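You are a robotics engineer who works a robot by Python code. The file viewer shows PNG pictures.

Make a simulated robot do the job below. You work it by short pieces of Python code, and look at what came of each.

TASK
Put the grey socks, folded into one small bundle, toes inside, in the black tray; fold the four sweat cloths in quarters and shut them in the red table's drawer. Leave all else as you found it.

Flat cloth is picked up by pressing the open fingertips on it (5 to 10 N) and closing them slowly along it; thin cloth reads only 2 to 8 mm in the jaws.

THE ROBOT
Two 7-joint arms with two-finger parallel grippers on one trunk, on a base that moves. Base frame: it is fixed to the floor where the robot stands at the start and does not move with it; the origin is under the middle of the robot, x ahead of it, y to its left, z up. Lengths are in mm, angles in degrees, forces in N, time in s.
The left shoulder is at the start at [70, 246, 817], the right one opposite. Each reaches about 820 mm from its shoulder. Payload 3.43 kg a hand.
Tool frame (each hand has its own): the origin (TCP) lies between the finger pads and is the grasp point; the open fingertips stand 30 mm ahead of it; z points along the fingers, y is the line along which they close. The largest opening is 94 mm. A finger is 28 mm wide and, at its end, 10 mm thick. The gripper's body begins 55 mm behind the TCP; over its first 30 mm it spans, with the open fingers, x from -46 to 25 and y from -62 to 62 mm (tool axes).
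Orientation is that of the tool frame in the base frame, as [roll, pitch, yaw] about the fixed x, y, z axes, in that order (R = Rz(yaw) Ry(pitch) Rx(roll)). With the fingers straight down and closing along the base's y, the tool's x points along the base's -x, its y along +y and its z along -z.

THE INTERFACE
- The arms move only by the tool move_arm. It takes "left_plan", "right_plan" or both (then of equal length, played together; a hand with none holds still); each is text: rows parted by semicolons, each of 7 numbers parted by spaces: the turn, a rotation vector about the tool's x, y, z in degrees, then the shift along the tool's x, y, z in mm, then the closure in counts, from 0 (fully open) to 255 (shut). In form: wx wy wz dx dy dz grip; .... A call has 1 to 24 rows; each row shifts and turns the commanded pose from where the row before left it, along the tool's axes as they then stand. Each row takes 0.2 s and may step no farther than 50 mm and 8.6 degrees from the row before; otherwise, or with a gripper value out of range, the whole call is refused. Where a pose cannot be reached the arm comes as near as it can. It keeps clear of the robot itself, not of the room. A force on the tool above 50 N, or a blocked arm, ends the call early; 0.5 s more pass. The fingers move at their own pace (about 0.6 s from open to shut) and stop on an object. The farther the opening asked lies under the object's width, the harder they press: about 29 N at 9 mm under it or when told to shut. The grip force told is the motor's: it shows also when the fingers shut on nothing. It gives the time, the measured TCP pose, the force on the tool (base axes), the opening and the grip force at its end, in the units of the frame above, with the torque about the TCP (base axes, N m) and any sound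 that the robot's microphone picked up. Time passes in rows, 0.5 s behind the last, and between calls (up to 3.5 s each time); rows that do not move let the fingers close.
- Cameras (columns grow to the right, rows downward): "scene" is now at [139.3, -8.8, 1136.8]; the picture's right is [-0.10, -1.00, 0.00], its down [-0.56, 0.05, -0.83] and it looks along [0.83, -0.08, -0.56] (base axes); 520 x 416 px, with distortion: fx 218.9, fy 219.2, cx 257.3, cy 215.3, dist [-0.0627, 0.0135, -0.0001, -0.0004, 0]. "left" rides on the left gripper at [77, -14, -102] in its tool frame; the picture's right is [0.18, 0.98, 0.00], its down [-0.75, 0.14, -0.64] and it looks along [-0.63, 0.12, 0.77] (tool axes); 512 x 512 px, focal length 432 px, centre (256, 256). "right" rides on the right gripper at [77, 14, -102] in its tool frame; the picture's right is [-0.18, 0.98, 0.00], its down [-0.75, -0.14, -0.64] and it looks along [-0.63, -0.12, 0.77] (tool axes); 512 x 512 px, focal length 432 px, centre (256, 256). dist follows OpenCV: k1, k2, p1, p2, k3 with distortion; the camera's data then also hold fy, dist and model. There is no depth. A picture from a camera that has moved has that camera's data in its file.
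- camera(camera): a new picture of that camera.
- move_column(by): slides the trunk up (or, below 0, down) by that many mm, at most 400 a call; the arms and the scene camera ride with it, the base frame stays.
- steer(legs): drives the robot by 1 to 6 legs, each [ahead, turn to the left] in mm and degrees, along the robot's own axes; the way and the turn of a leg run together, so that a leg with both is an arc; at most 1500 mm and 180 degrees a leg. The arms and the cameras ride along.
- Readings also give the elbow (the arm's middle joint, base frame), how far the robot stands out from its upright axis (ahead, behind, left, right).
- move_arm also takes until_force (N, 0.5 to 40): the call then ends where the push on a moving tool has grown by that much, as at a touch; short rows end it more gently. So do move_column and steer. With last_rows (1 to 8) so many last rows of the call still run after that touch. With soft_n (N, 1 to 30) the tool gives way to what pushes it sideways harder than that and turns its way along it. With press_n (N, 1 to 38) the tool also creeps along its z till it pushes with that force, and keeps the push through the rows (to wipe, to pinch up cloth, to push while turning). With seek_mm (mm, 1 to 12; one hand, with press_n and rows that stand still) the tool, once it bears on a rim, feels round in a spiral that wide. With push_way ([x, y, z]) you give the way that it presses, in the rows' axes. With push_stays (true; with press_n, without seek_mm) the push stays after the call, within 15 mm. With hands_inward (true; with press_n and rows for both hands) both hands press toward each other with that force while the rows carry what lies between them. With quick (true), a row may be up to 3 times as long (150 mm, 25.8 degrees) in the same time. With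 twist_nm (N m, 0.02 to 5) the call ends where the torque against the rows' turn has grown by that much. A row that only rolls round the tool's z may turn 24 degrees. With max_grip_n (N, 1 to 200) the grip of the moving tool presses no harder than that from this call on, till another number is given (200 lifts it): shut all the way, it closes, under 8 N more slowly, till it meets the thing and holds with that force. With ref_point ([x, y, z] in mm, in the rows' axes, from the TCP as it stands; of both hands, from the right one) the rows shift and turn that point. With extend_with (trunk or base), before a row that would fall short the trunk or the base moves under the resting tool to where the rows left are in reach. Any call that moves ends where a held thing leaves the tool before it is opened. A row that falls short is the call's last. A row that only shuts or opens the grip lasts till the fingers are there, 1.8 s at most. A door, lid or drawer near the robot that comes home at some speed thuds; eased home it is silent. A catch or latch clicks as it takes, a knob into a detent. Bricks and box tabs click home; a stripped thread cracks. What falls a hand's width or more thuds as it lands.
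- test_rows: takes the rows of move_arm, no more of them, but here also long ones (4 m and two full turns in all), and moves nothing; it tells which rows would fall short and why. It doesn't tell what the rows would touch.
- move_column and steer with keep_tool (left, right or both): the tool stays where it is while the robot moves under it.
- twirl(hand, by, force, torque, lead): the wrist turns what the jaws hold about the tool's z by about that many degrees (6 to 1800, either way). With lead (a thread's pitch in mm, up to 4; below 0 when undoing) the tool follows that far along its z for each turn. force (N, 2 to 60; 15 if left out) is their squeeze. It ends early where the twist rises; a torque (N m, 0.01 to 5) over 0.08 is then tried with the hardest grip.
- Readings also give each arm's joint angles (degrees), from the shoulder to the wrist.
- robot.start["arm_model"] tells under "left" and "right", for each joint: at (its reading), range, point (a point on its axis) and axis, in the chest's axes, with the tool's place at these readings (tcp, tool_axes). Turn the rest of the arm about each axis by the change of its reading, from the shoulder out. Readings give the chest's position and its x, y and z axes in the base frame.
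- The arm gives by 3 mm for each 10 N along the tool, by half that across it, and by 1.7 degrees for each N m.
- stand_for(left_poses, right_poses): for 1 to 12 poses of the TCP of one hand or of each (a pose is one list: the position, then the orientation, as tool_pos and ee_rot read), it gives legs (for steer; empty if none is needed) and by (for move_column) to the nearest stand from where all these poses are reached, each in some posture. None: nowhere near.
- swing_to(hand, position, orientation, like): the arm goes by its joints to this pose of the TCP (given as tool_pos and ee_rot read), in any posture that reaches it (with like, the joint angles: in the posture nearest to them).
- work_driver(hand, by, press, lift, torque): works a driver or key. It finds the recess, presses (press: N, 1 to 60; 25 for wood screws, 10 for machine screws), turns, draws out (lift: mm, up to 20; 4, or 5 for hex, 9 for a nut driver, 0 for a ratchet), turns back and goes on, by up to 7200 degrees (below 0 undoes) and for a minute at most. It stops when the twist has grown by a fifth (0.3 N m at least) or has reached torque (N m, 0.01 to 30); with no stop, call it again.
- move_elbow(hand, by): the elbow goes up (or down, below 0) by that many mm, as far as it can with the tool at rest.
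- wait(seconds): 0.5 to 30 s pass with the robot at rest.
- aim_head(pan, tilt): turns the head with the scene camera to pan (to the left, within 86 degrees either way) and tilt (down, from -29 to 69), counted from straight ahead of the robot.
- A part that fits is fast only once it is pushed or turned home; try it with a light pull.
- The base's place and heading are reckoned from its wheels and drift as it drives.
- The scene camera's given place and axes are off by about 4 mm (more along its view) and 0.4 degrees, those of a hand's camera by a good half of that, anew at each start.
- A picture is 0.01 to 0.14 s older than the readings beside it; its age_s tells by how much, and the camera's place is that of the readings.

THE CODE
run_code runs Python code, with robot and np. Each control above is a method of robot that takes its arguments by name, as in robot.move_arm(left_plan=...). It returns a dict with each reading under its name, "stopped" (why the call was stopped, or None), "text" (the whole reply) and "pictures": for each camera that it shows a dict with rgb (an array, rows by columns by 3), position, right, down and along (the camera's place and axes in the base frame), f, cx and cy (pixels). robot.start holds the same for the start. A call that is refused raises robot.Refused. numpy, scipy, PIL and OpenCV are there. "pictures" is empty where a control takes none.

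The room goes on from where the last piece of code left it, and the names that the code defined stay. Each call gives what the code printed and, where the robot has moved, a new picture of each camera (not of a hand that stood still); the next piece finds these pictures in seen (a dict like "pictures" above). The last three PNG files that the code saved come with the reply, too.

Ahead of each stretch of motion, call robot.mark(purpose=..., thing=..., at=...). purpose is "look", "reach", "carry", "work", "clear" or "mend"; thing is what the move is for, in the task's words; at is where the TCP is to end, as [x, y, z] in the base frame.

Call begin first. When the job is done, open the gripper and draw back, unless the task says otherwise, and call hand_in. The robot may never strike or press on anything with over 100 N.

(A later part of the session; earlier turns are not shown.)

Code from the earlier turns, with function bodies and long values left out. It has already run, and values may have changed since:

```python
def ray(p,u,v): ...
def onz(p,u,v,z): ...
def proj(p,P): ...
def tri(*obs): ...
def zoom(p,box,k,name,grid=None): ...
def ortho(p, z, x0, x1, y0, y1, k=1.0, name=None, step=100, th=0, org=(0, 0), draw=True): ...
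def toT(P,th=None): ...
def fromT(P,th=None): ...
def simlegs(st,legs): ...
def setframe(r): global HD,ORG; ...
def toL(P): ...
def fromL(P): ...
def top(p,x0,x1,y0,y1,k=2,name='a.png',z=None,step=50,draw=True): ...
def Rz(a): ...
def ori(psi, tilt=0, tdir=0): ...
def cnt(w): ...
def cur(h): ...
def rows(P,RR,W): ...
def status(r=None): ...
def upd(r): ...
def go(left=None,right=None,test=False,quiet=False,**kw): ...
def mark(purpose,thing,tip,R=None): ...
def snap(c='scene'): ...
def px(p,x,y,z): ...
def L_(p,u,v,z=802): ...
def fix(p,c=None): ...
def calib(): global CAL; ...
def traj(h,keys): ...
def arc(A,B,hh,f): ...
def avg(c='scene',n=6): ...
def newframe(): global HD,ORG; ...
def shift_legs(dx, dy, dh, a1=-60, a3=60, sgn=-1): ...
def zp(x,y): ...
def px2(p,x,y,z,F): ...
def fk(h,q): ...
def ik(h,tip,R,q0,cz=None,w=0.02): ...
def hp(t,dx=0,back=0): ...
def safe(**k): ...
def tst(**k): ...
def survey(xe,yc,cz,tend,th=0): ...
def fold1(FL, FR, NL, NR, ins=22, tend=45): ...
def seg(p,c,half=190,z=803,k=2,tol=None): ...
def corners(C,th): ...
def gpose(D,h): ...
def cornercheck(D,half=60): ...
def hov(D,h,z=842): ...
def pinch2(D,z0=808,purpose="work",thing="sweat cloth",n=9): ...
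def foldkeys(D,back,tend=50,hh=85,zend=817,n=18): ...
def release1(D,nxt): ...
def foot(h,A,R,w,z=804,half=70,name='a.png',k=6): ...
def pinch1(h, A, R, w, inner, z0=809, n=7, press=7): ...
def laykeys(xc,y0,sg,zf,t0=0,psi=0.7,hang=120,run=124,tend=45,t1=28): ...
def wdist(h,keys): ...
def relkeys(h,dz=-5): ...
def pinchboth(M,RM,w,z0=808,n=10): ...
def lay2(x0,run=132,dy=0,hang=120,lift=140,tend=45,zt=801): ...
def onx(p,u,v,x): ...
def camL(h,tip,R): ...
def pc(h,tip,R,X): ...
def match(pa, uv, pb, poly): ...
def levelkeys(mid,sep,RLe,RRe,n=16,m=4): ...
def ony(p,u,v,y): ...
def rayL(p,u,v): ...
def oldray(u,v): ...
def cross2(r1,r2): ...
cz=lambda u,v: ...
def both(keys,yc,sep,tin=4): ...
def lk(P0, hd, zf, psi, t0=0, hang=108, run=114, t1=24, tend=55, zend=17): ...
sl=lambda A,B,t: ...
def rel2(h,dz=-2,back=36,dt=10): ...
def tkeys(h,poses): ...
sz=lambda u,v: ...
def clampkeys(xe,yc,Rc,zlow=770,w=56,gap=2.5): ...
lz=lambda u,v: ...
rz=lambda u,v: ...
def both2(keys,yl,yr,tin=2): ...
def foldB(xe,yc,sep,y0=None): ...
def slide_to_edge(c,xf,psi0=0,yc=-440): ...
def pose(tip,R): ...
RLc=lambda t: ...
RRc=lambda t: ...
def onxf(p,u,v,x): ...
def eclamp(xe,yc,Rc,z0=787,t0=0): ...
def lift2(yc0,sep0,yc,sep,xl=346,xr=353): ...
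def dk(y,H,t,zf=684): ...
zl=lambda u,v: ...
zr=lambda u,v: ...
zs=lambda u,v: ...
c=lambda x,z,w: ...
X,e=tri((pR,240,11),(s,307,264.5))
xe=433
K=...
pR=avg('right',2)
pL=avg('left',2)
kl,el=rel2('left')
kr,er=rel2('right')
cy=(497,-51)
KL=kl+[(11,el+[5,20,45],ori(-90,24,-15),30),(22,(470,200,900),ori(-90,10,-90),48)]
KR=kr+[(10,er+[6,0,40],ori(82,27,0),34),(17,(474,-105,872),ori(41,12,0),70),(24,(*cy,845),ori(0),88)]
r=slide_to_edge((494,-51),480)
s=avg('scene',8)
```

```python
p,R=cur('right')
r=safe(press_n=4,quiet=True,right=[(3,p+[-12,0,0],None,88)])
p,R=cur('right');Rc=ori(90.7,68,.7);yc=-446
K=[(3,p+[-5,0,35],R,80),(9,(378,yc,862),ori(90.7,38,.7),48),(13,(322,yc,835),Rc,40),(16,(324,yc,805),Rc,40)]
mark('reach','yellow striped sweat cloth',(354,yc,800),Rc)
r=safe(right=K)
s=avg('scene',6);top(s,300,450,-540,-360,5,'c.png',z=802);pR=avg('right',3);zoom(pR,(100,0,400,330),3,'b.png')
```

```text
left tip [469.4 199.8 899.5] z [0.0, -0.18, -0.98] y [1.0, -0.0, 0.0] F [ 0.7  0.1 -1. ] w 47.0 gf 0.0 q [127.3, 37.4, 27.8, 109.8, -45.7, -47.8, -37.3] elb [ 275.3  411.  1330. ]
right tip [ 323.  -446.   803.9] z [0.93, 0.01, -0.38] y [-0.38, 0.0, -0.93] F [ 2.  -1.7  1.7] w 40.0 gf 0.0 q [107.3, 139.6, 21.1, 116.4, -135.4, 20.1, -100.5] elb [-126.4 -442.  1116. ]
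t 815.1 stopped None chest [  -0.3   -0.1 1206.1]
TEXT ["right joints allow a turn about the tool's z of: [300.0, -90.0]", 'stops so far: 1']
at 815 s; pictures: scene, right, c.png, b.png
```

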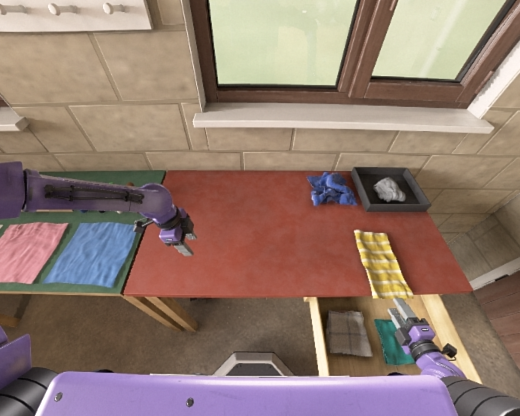

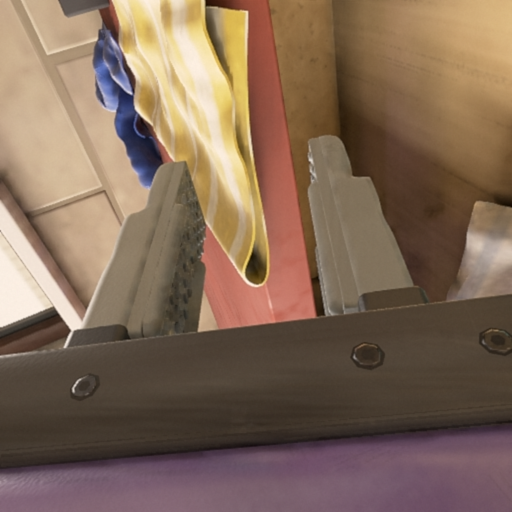

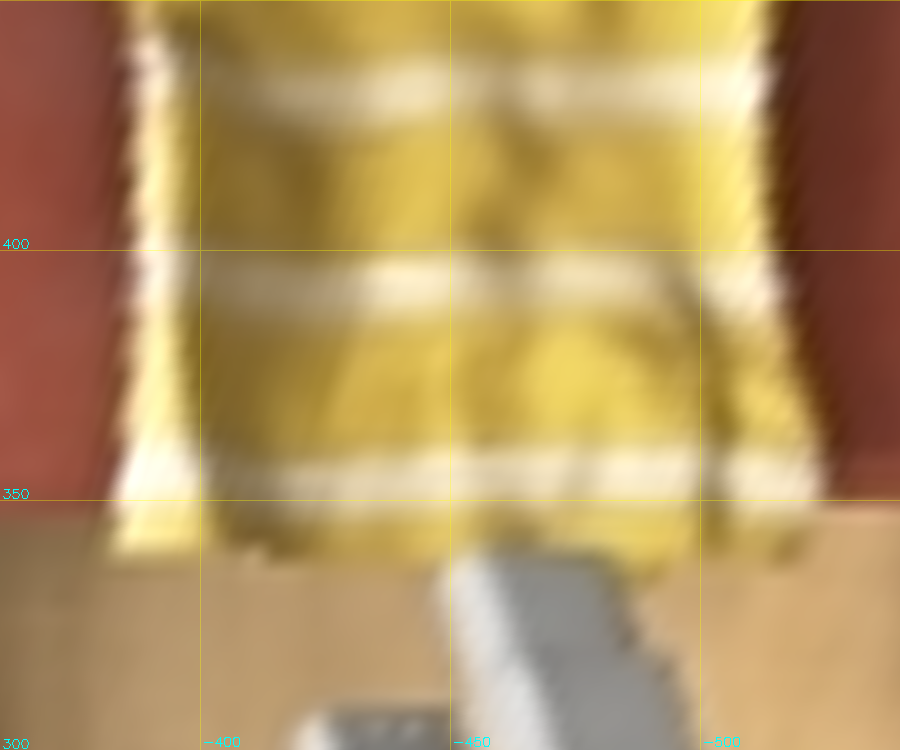

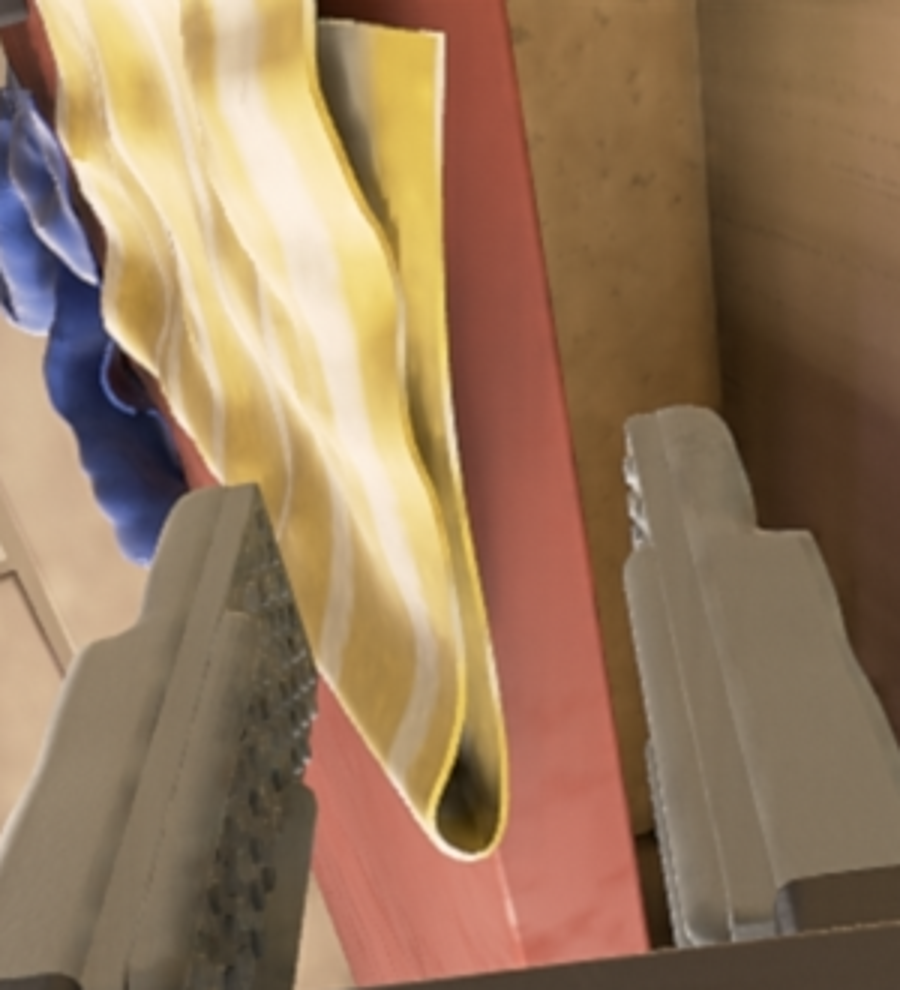

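```python
r=safe(right=eclamp(355,-446,Rc,788));pR=avg('right',3);zoom(pR,(150,0,350,260),4,'b.png')
```

```text
left tip [469.2 200.4 899.4] z [0.0, -0.18, -0.98] y [1.0, -0.0, 0.0] F [ 0.8  0.1 -0.7] w 47.0 gf 0.1 q [127.4, 37.4, 27.8, 109.8, -45.7, -47.9, -37.3] elb [ 275.3  411.  1330. ]
right tip [ 357.1 -445.7  803.9] z [0.93, 0.01, -0.36] y [-0.36, -0.0, -0.93] F [ 3.5 -2.   8.8] w 2.7 gf 28.6 q [113.5, 136.5, 18.7, 114.6, -124.6, 17.6, -108.5] elb [-106.1 -452.2 1099. ]
t 817.2 stopped None chest [  -0.6    0.7 1205.7]
TEXT ["right joints allow a turn about the tool's z of: [300.0, -100.0]", 'stops so far: 1']
at 817 s; pictures: scene, right, b.png
```

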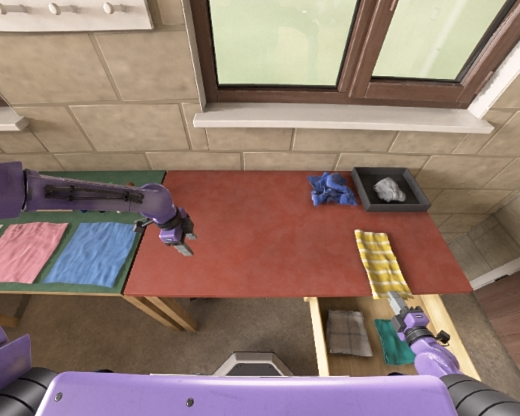

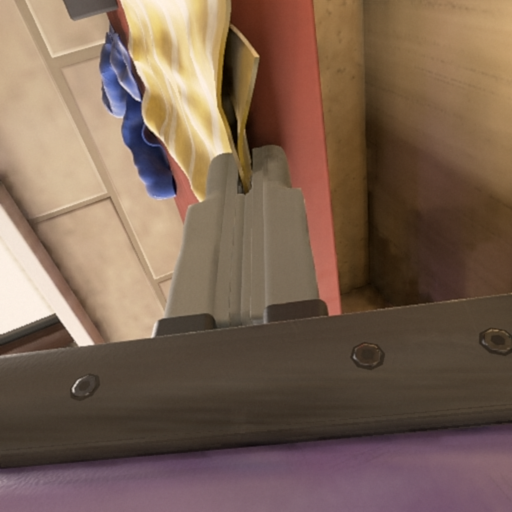

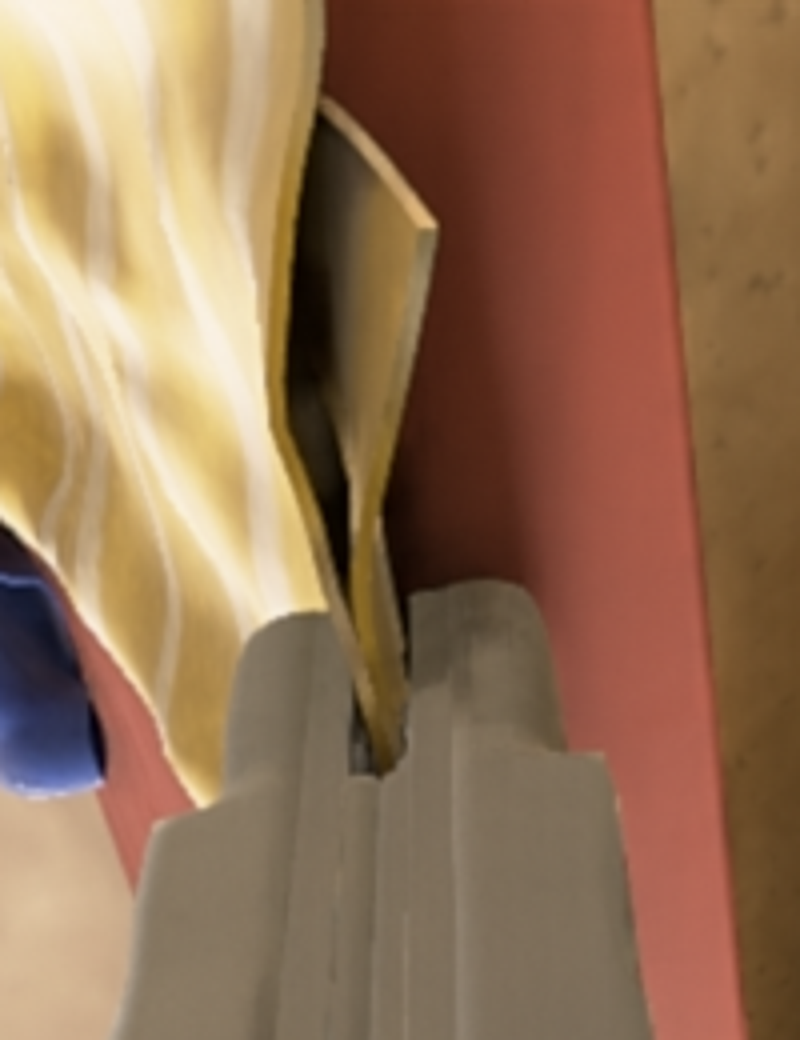

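```python
mark('carry','yellow striped sweat cloth',(238,-440,965),ori(180.7,10,90.7))
K=[(2,(354,-446,824),Rc,0),(8,(372,-446,920),ori(90.7,32,.7),0),(13,(372,-445,1035),ori(95,8,10),0)]
r=safe(right=K,quiet=True)
K=[(5,(310,-442,1045),ori(125,6,60),0),(15,(238,-440,970),ori(180.7,10,90.7),0)]
r=safe(right=K)
pR=avg('right',4);s=avg('scene',6);zoom(s,(320,250,520,400),5,'a.png')
```

```text
left tip [469.4 199.9 899.5] z [0.0, -0.18, -0.98] y [1.0, -0.0, 0.0] F [ 1.  -0.2 -1.4] w 47.0 gf 0.1 q [127.4, 37.4, 27.8, 109.8, -45.7, -47.9, -37.3] elb [ 275.3  411.  1330. ]
right tip [ 237.2 -440.3  969.5] z [-0.01, 0.18, -0.98] y [0.01, -0.98, -0.18] F [ 0.9 -0.8 -0.2] w 2.7 gf 28.9 q [116.3, 134.5, 70.8, 136.7, -45.9, -128.7, -128.4] elb [ -89.8 -472.5 1116. ]
t 824.0 stopped None chest [  -0.3   -0.1 1205.7]
TEXT ["right joints allow a turn about the tool's z of: [350.0, -70.0]", 'stops so far: 1']
at 824 s; pictures: scene, right, a.png
```

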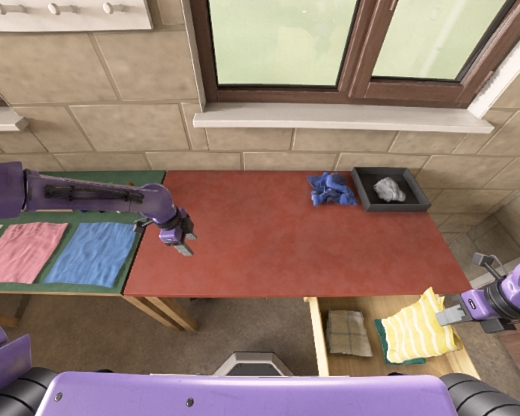

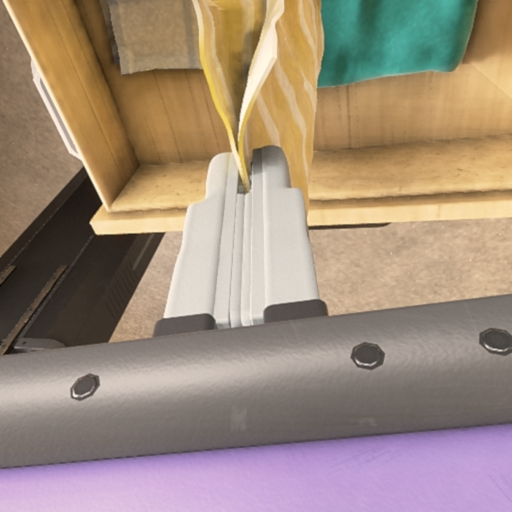

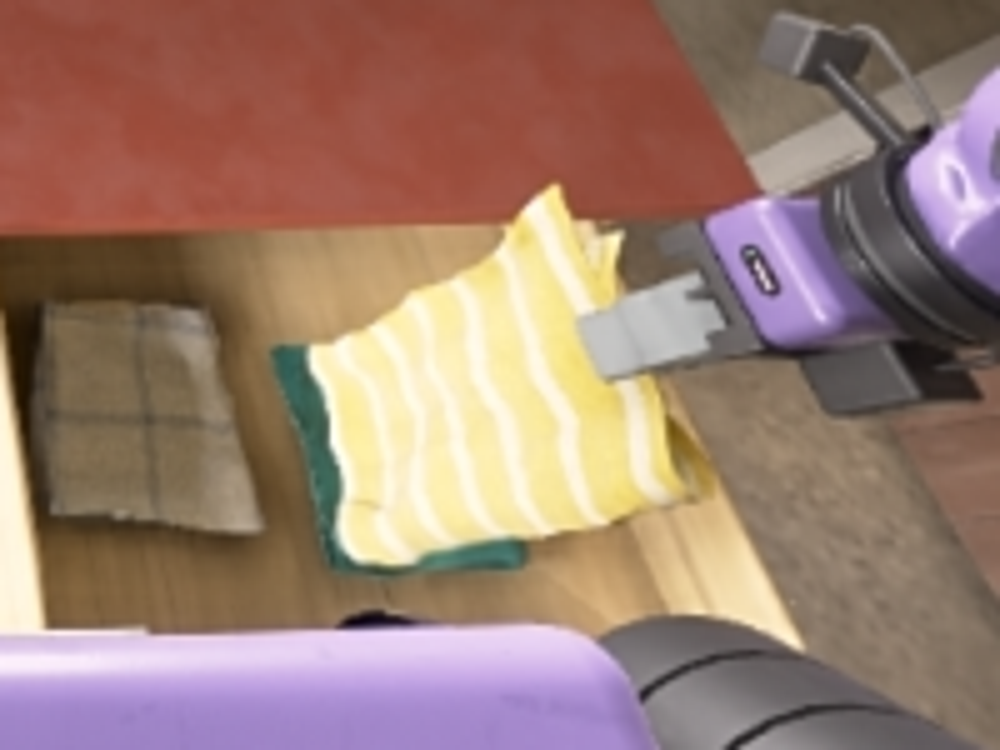

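```python
xc=238;K=[]
for n,y,H,t in [(2,-438,258,-7),(4,-436,236,-4),(8,-490,217,0),(10,-522,197,0),(14,-563,156,0),(18,-592,118,0)]:
    p,R=dk(y,H,t);K.append((n,p,R,0))
mark('work','yellow striped sweat cloth',K[-1][1],K[-1][2])
r=safe(right=K)
s=avg('scene',4);zoom(s,(300,250,520,416),4,'a.png');top(s,50,400,-700,-200,2,'c.png',z=686)
```

```text
left tip [469.4 199.8 899.5] z [0.0, -0.18, -0.98] y [1.0, -0.0, 0.0] F [ 0.9  0.2 -1.7] w 47.0 gf 0.1 q [127.4, 37.4, 27.8, 109.8, -45.6, -47.9, -37.3] elb [ 275.1  412.  1329. ]
right tip [ 238.1 -591.6  802.5] z [0.01, 0.0, -1.0] y [0.01, -1.0, 0.0] F [ 0.3 -0.4  0.3] w 2.7 gf 29.2 q [126.1, 134.6, 46.8, 105.9, -87.5, -99.3, -167.5] elb [ -70.4 -467.7 1078. ]
t 828.5 stopped None chest [  -0.3   -0.2 1205.3]
TEXT ["right joints allow a turn about the tool's z of: [340.0, 0.0]", 'stops so far: 1']
at 829 s; pictures: scene, right, a.png, c.png
```

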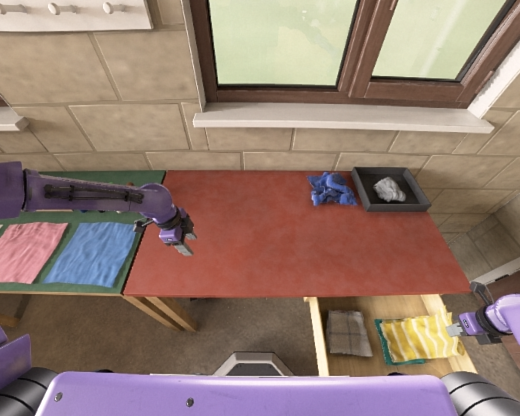

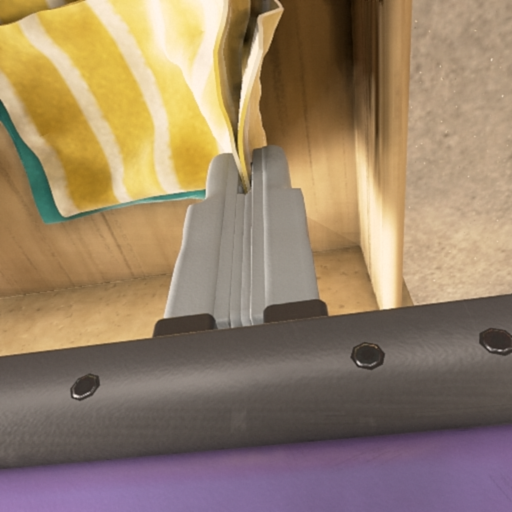

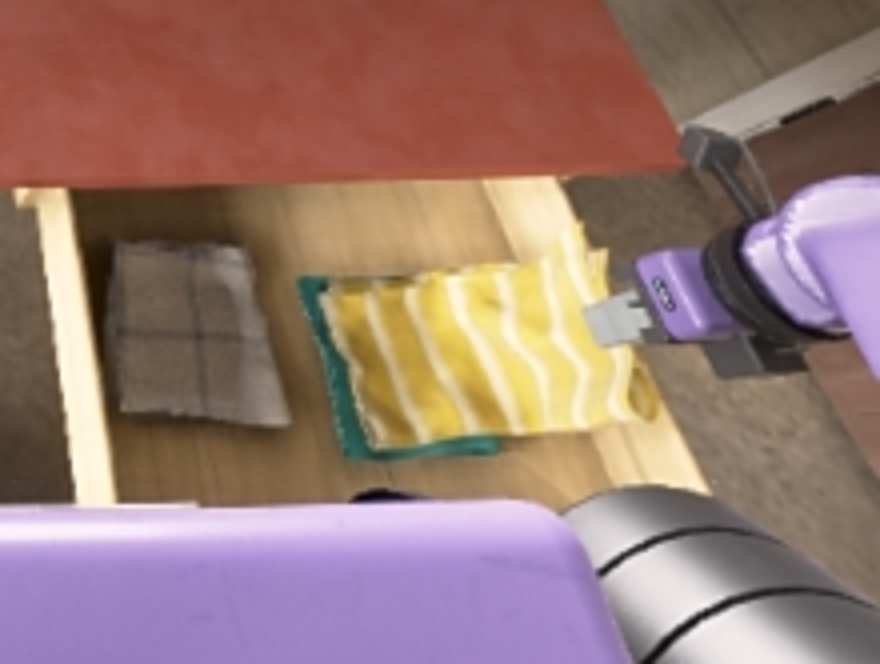

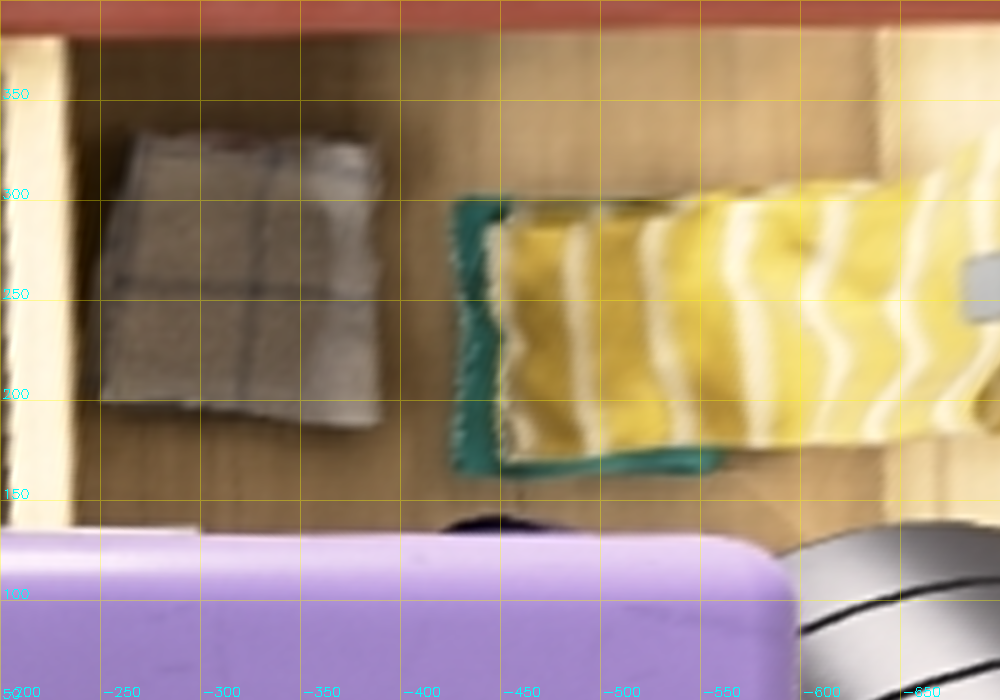

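```python
yE=-448;xc=234;K=[]
for n,o,H,t in [(3,128,114,0),(6,98,107,9),(9,70,92,20),(12,49,67,31),(15,35,40,41),(18,26,16,47)]:
    p,R=dk(yE-o,H,t,686);K.append((n,p,R,0))
mark('work','yellow striped sweat cloth',K[-1][1],K[-1][2])
r=safe(right=K)
s=avg('scene',4);top(s,50,400,-700,-200,2,'c.png',z=690)
```

```text
left tip [469.4 200.  899.5] z [0.0, -0.18, -0.98] y [1.0, -0.0, 0.0] F [ 0.7 -0.1 -0.6] w 47.0 gf 0.2 q [127.5, 37.4, 27.8, 109.8, -45.6, -48.0, -37.3] elb [ 274.1  411.8 1329. ]
right tip [ 233.3 -474.4  702. ] z [0.01, -0.73, -0.68] y [0.01, -0.68, 0.73] F [-0.4 -0.9  0.5] w 2.7 gf 28.7 q [147.8, 128.3, -20.9, 113.4, -150.2, -114.0, -99.3] elb [  -7.4 -466.6 1031. ]
t 832.6 stopped None chest [  -0.3    0.  1204.8]
TEXT ["right joints allow a turn about the tool's z of: [280.0, -90.0]", 'stops so far: 1']
at 833 s; pictures: scene, right, c.png
```

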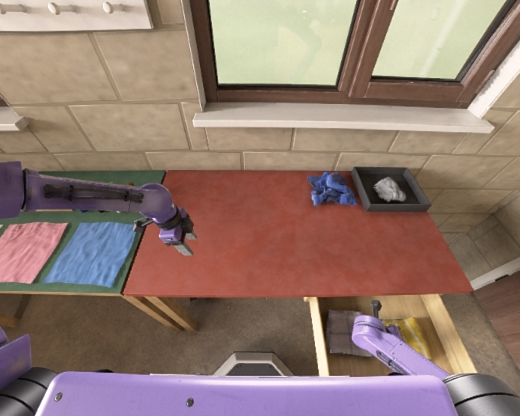

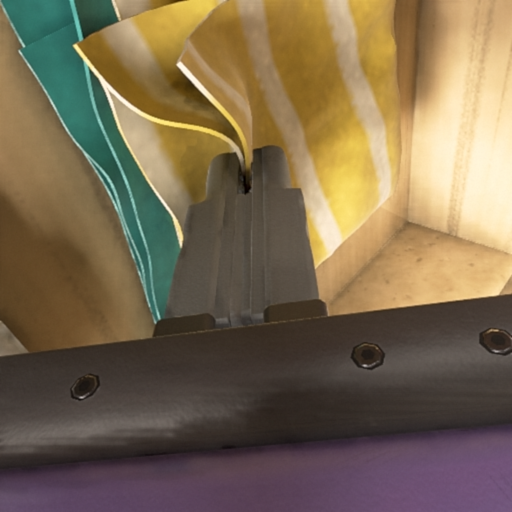

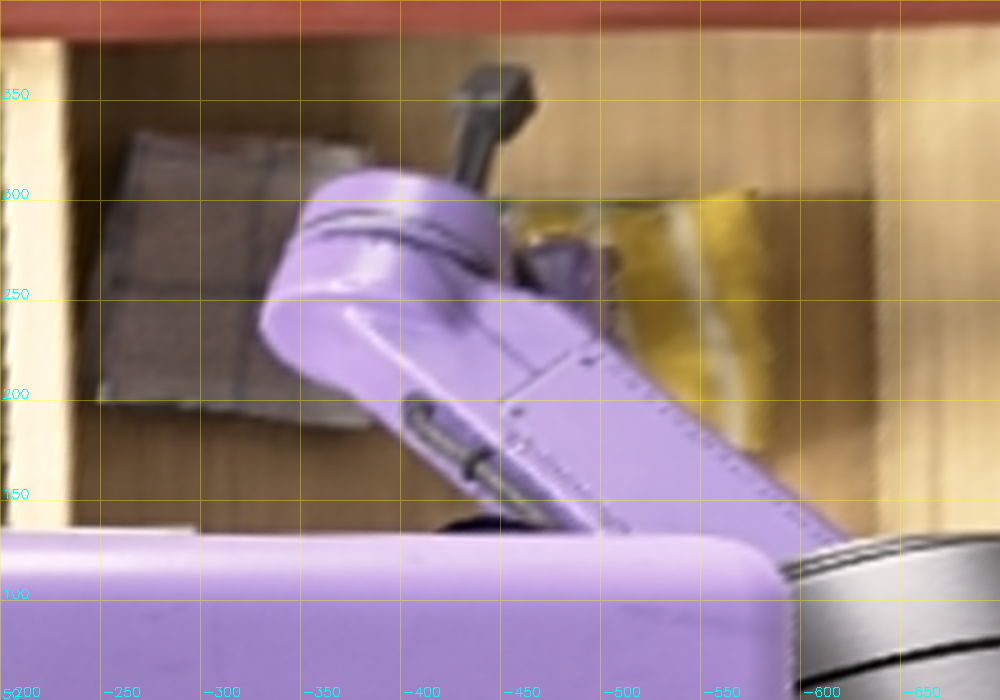

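```python
p,R=cur('right')
mark('clear','yellow striped sweat cloth',(400,-430,920))
u=R[:,1]*np.sign(R[2,1]);a=p+[0,4,-1];b=a+8*u
K=[(1,a,R,0),(3,b,R,18),(7,b+[0,36,9],ori(180.7,52,-89.3),18),(10,(238,-425,765),ori(180.7,32,-89.3),26),(14,(275,-445,850),ori(166,6,-89.3),34),(20,(400,-430,920),ori(120,0,-89.3),40)]
r=safe(right=K)
s=avg('scene',10);zoom(s,(300,250,520,416),4,'a.png');top(s,680,1000,-500,-180,3,'c.png');zoom(s,(298,162,368,216),14,'b.png')
```

```text
left tip [469.5 199.9 899.5] z [0.0, -0.18, -0.98] y [1.0, -0.0, 0.0] F [ 0.5 -0.1 -0.9] w 47.0 gf 0.0 q [127.5, 37.4, 27.8, 109.8, -45.6, -48.0, -37.3] elb [ 275.1  412.  1329. ]
right tip [ 399.5 -429.   920.1] z [0.0, -0.0, -1.0] y [-0.86, -0.5, 0.0] F [-0.4 -0.6 -0.4] w 41.3 gf 0.0 q [124.5, 93.3, 45.6, 116.2, -66.3, -98.3, -66.0] elb [  84.6 -536.2 1191. ]
t 837.5 stopped None chest [  -0.2    0.1 1205.2]
TEXT ["right joints allow a turn about the tool's z of: [230.0, -100.0]", 'stops so far: 1']
at 837 s; pictures: scene, right, a.png, c.png, b.png
```

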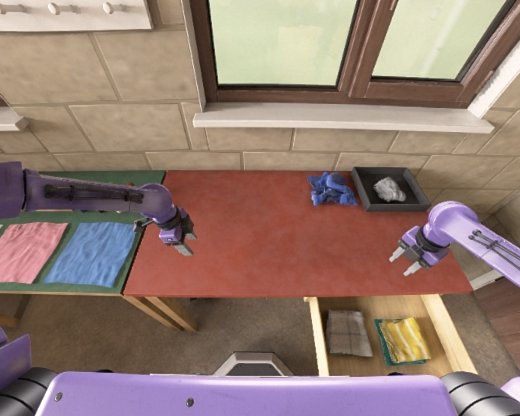

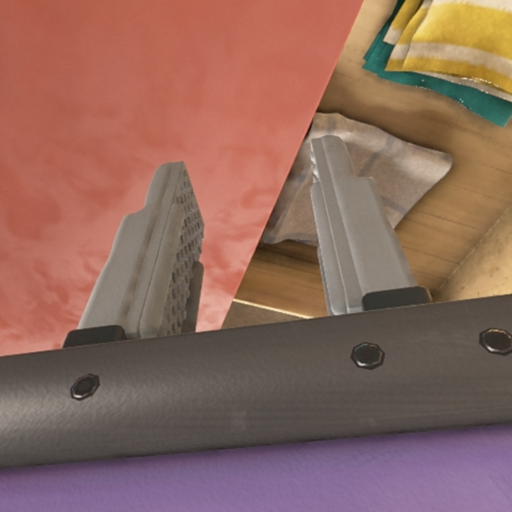

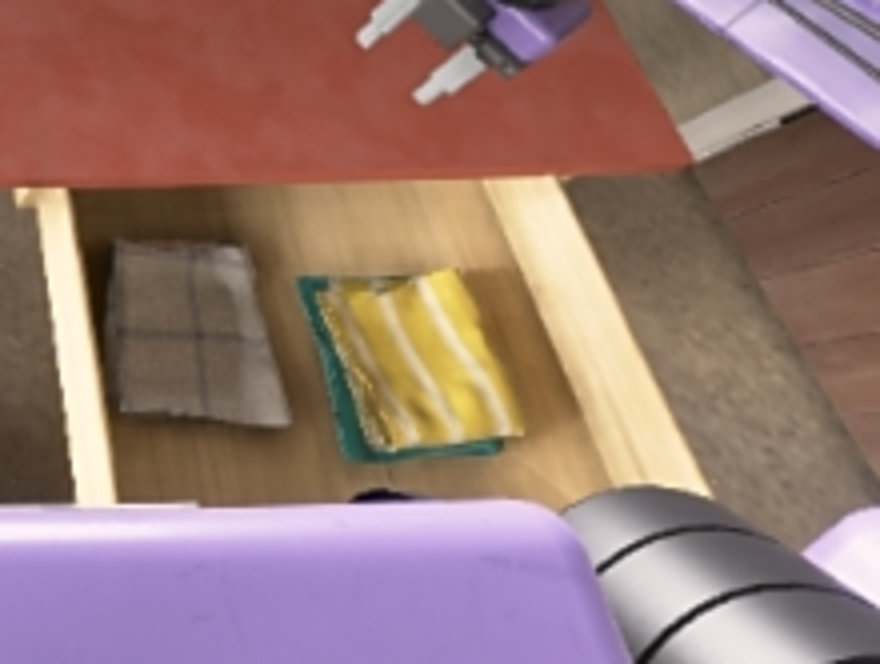

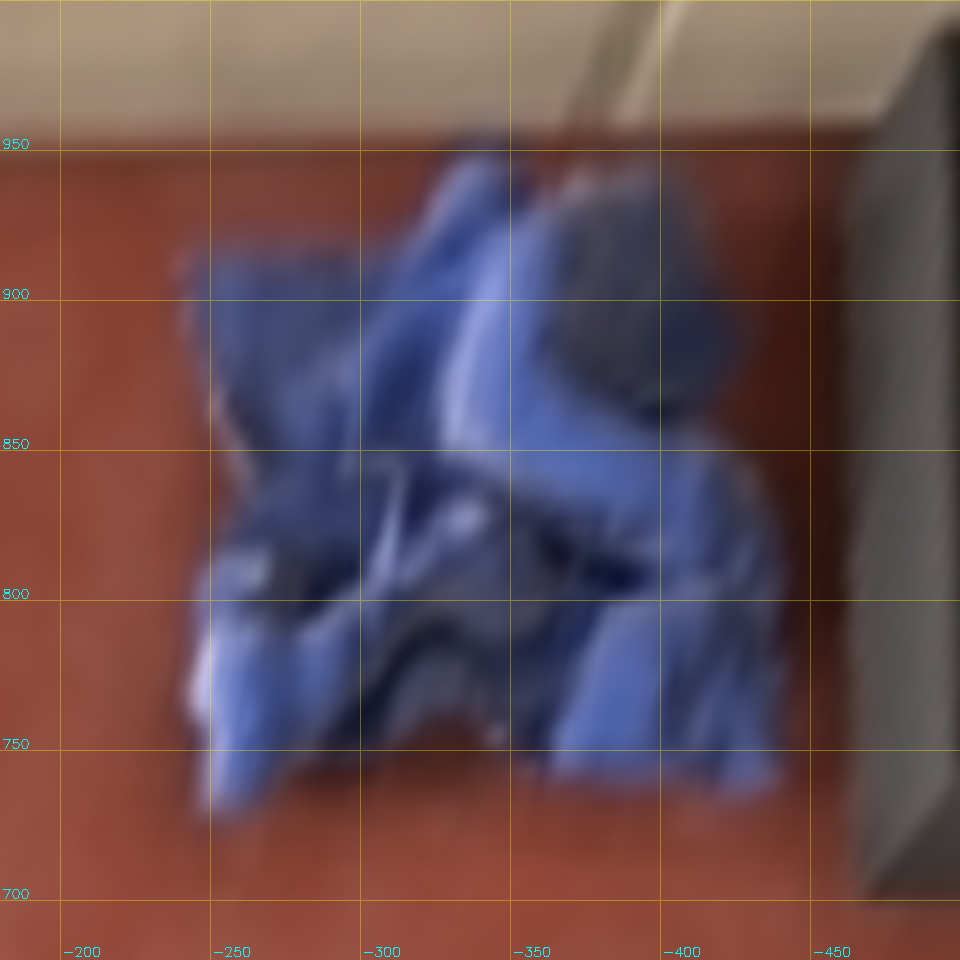

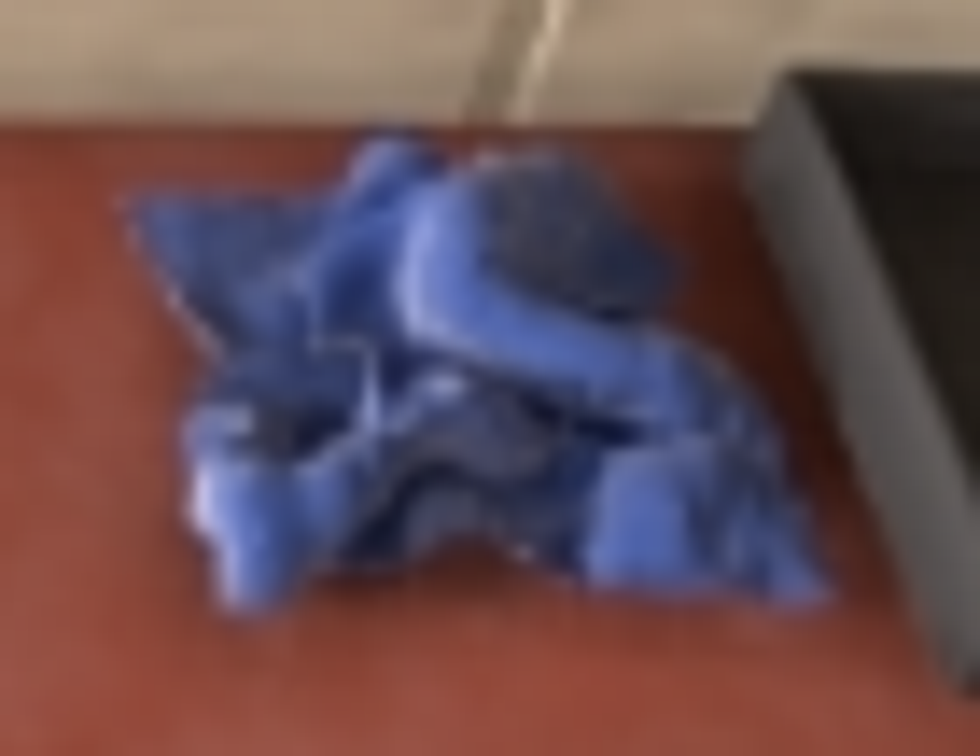

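```python
T=(690,-385,868);R=ori(-10,34,-10)
mark('reach','blue sweat cloth',(763,-402,812),ori(-12,41,-12))
r=safe(right=[(9,(560,-400,915),ori(52,8,0),34),(19,T,R,26)])
pR=avg('right',4);zoom(pR,(0,0,512,330),2.2,'a.png');top(pR,700,860,-480,-240,4,'c.png',z=803)
```

```text
left tip [469.5 200.1 899.5] z [0.0, -0.18, -0.98] y [1.0, -0.0, 0.0] F [ 0.2  0.4 -0.7] w 47.0 gf 0.0 q [127.5, 37.4, 27.8, 109.8, -45.6, -48.0, -37.3] elb [ 274.1  411.8 1329. ]
right tip [ 690.5 -385.3  868.2] z [0.55, -0.1, -0.83] y [0.17, 0.98, 0.0] F [ 0.9 -0.6  1.6] w 26.2 gf 0.0 q [106.8, 38.6, 31.3, 73.8, -87.9, -27.7, 64.4] elb [ 302.4 -415.2 1249. ]
t 841.8 stopped None chest [  -0.3    0.3 1205.2]
TEXT ["right joints allow a turn about the tool's z of: [230.0, -230.0]", 'stops so far: 1']
at 842 s; pictures: scene, right, a.png, c.png
```

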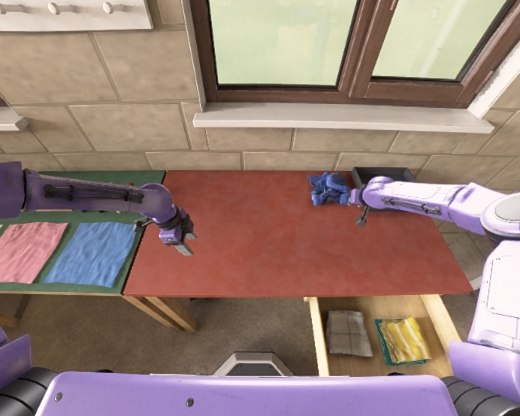

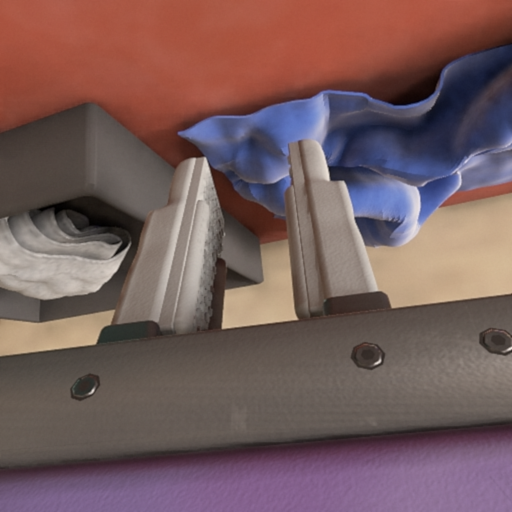

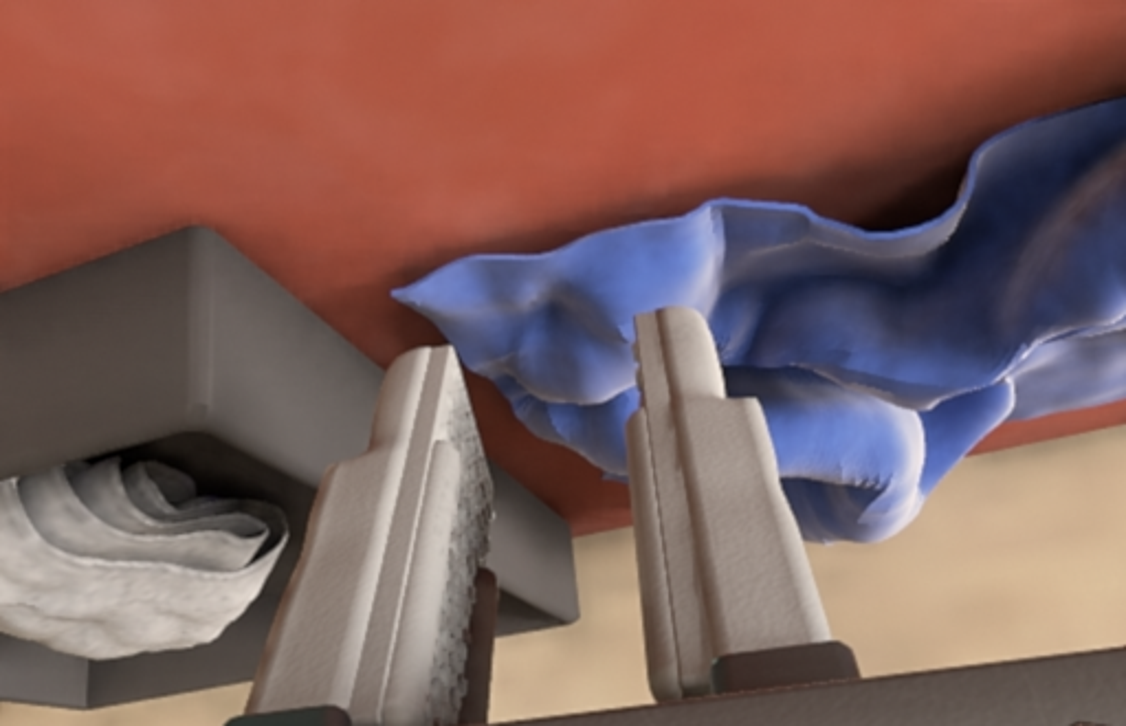

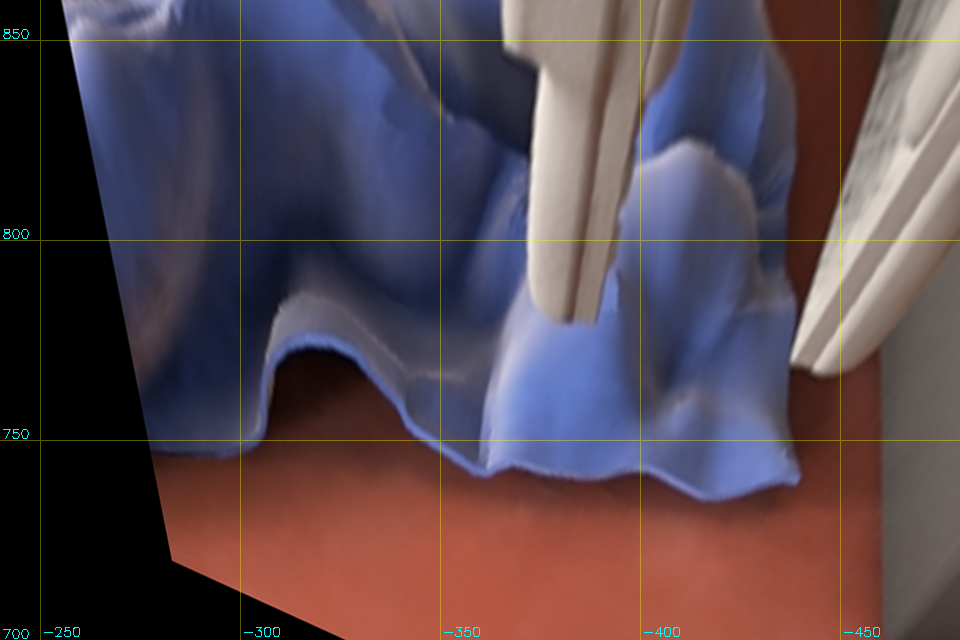

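```python
R0=ori(-12,42,-12)
r=safe(right=[(5,(748,-398,834),ori(-12,40,-12),24),(8,(765,-402,815),R0,24)],quiet=True)
p_,_=cur('right');print(p_)
mark('work','blue sweat cloth',(520,-130,802))
K=[(5,p_,None,24),(10,(712,-374,p_[2]-2),ori(-13,33,-13),24),(16,(632,-300,p_[2]-7),ori(-26,10,-26),24),(20,(572,-215,p_[2]-9),ori(-42),24),(24,(525,-130,p_[2]-9),ori(-56),24)]
r=safe(press_n=7,right=K)
s=avg('scene',6);top(s,400,900,-480,50,1.8,'c.png')
```

```text
[ 764.1 -402.   814.5]
left tip [469.1 199.8 900. ] z [0.0, -0.18, -0.98] y [1.0, -0.0, 0.01] F [ 0.4  0.1 -0.6] w 47.0 gf 0.2 q [127.6, 37.5, 27.8, 109.8, -45.6, -48.1, -37.3] elb [ 274.1  411.8 1329. ]
right tip [ 539.5 -133.   802.6] z [-0.0, -0.0, -1.0] y [0.83, 0.56, -0.0] F [ 0.8 -1.7  6. ] w 23.2 gf 0.1 q [105.4, 10.7, 31.8, 79.9, -41.2, -49.8, 113.9] elb [ 353.2 -284.  1257. ]
t 849.6 stopped None chest [  -0.8    0.  1204.6]
TEXT ["right joints allow a turn about the tool's z of: [100.0, -300.0]", 'stops so far: 1']
at 850 s; pictures: scene, right, c.png
```

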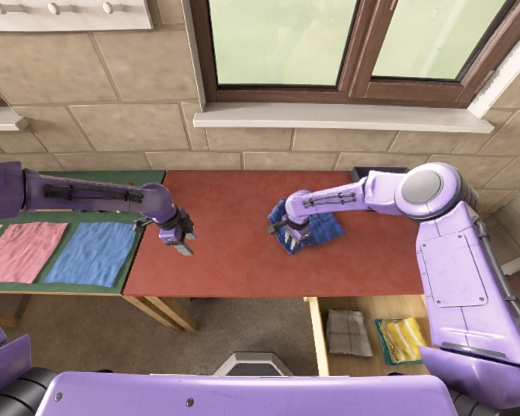

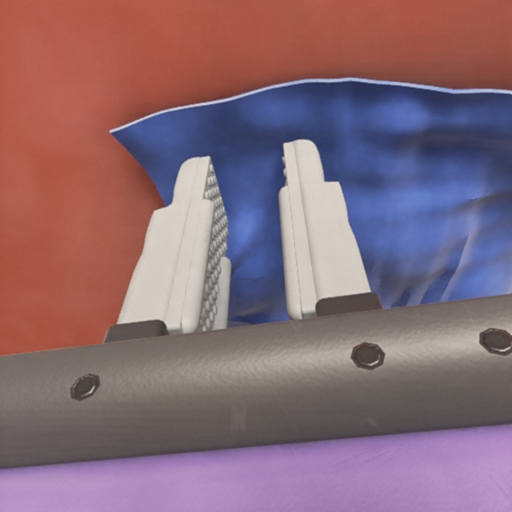

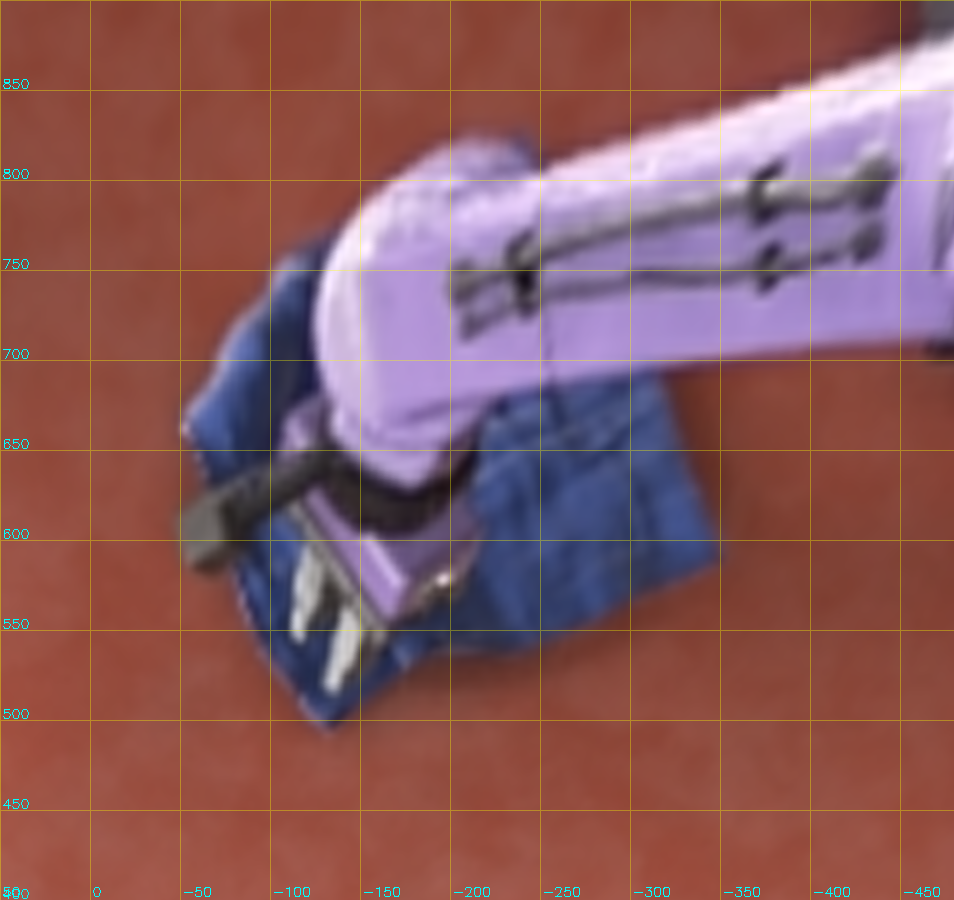

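```python
p_,_=cur('right')
mark('work','blue sweat cloth',(432,66,802))
K=[(6,(478,-60,802.5),ori(-72),24),(12,(444,14,802.5),ori(-84),24),(16,(432,66,802.5),ori(-88),24)]
r=safe(press_n=5,right=K)
s=avg('scene',6);top(s,300,750,-250,200,2,'c.png')
```

```text
left tip [469.1 199.9 899.6] z [0.0, -0.18, -0.98] y [1.0, -0.0, 0.0] F [ 0.   0.3 -0.7] w 47.0 gf 0.0 q [127.3, 37.4, 27.8, 109.8, -45.7, -47.8, -37.3] elb [ 275.3  411.  1330. ]
right tip [430.9  65.6 802.3] z [-0.0, -0.0, -1.0] y [1.0, 0.03, -0.0] F [-0.  -1.4  5.3] w 23.2 gf 0.1 q [112.0, -23.1, 30.8, 81.6, -25.7, -41.5, 162.3] elb [ 320.7 -118.1 1280. ]
t 853.5 stopped None chest [  -0.6    0.1 1206.1]
TEXT ["right joints allow a turn about the tool's z of: [0.0, -360.0]", 'stops so far: 1']
at 854 s; pictures: scene, right, c.png
```

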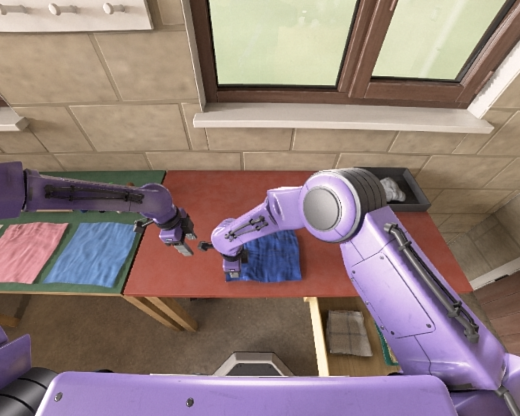

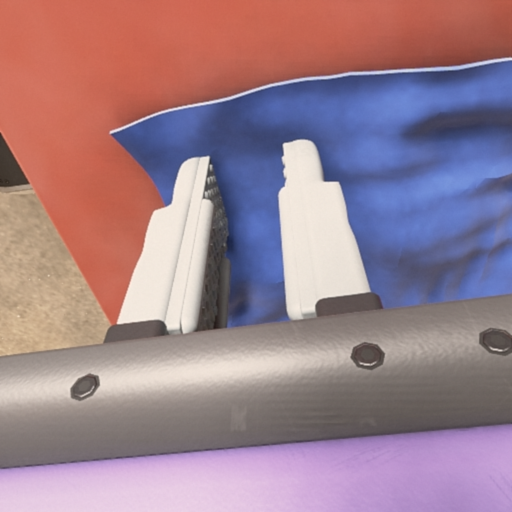

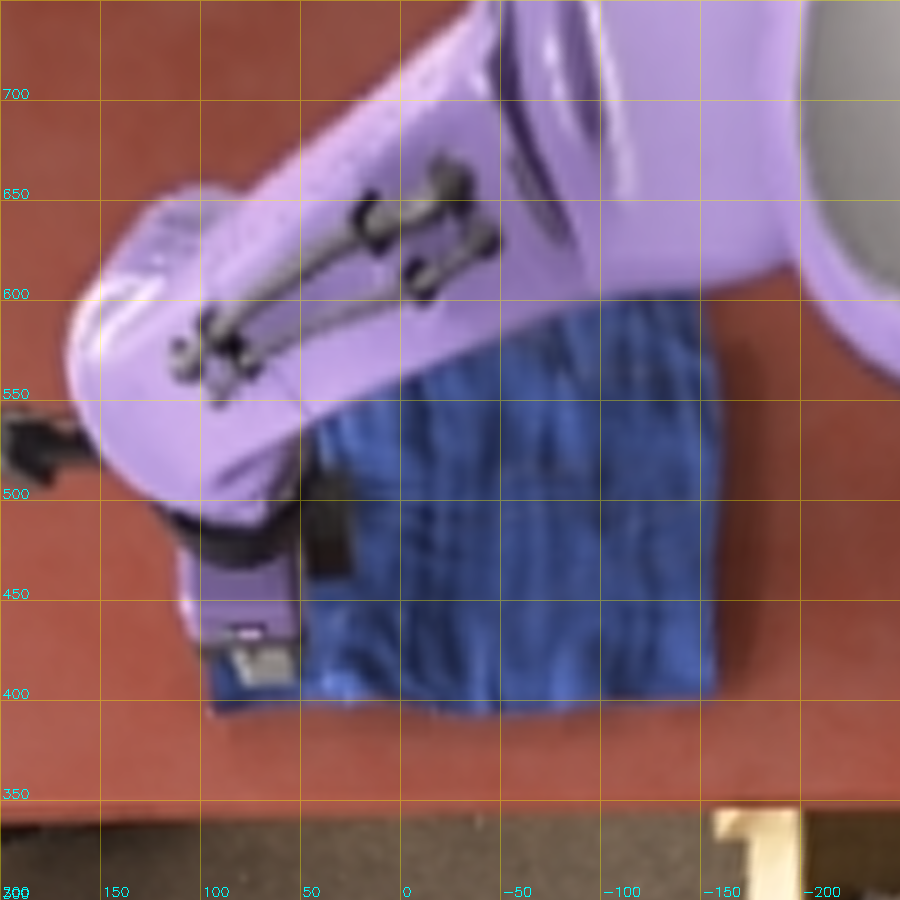

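```python
pR=avg('right',3);A=L_(pR,110,131,803);print(A)
B=np.array([401,-157.])
p,R=cur('right');PL=np.array([A[0]+54,A[1]-27]);PR=B+[44,35]
mark('reach','blue sweat cloth',(*PR,809))
r=safe(quiet=True,right=[(3,p+[4,-4,32],R,24),(10,(442,-75,850),ori(-36),24),(14,(*PR,820),ori(-2),24),(16,(*PR,807),ori(2),24)],
       left=[(4,(468,192,895),ori(-90,8,-90),40),(13,(PL[0],PL[1]+6,828),ori(-88),24),(16,(*PL,807),ori(-88),24)])
pl,_=cur('left');pr_,_=cur('right');print(pl,pr_)
dL=np.array([333-A[0],116-A[1],0]);dR=np.array([337-B[0],-141-B[1],0])
mark('work','blue sweat cloth',pr_+dR)
r=safe(press_n=4,left=[(4,pl,None,24),(12,pl+dL,ori(-89.3),24)],right=[(4,pr_,None,24),(12,pr_+dR,ori(0.7),24)])
s=avg('scene',6);top(s,300,700,-250,200,2.3,'c.png')
```

```text
[387.8  92.8 803. ]
[442.7  65.9 806.7] [ 445.2 -121.7  805.1]
left tip [388.2  88.2 801.5] z [0.01, 0.0, -1.0] y [1.0, 0.02, 0.01] F [ 1.9 -2.3  2.6] w 22.7 gf 0.1 q [120.6, -4.2, 24.4, 112.0, -56.7, -24.8, -5.1] elb [ 331.4  213.1 1328. ]
right tip [ 381.4 -105.3  802.3] z [0.01, -0.0, -1.0] y [-0.01, 1.0, -0.0] F [1.9 0.6 5.8] w 23.2 gf 0.2 q [116.1, 8.7, 29.5, 115.0, -73.0, -35.5, 95.5] elb [ 340.3 -275.3 1308. ]
t 860.2 stopped None chest [  -0.7    0.2 1204.8]
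TEXT ["left joints allow a turn about the tool's z of: [180.0, -110.0]", "right joints allow a turn about the tool's z of: [140.0, -270.0]", 'stops so far: 1']
at 860 s; pictures: scene, right, left, c.png
```

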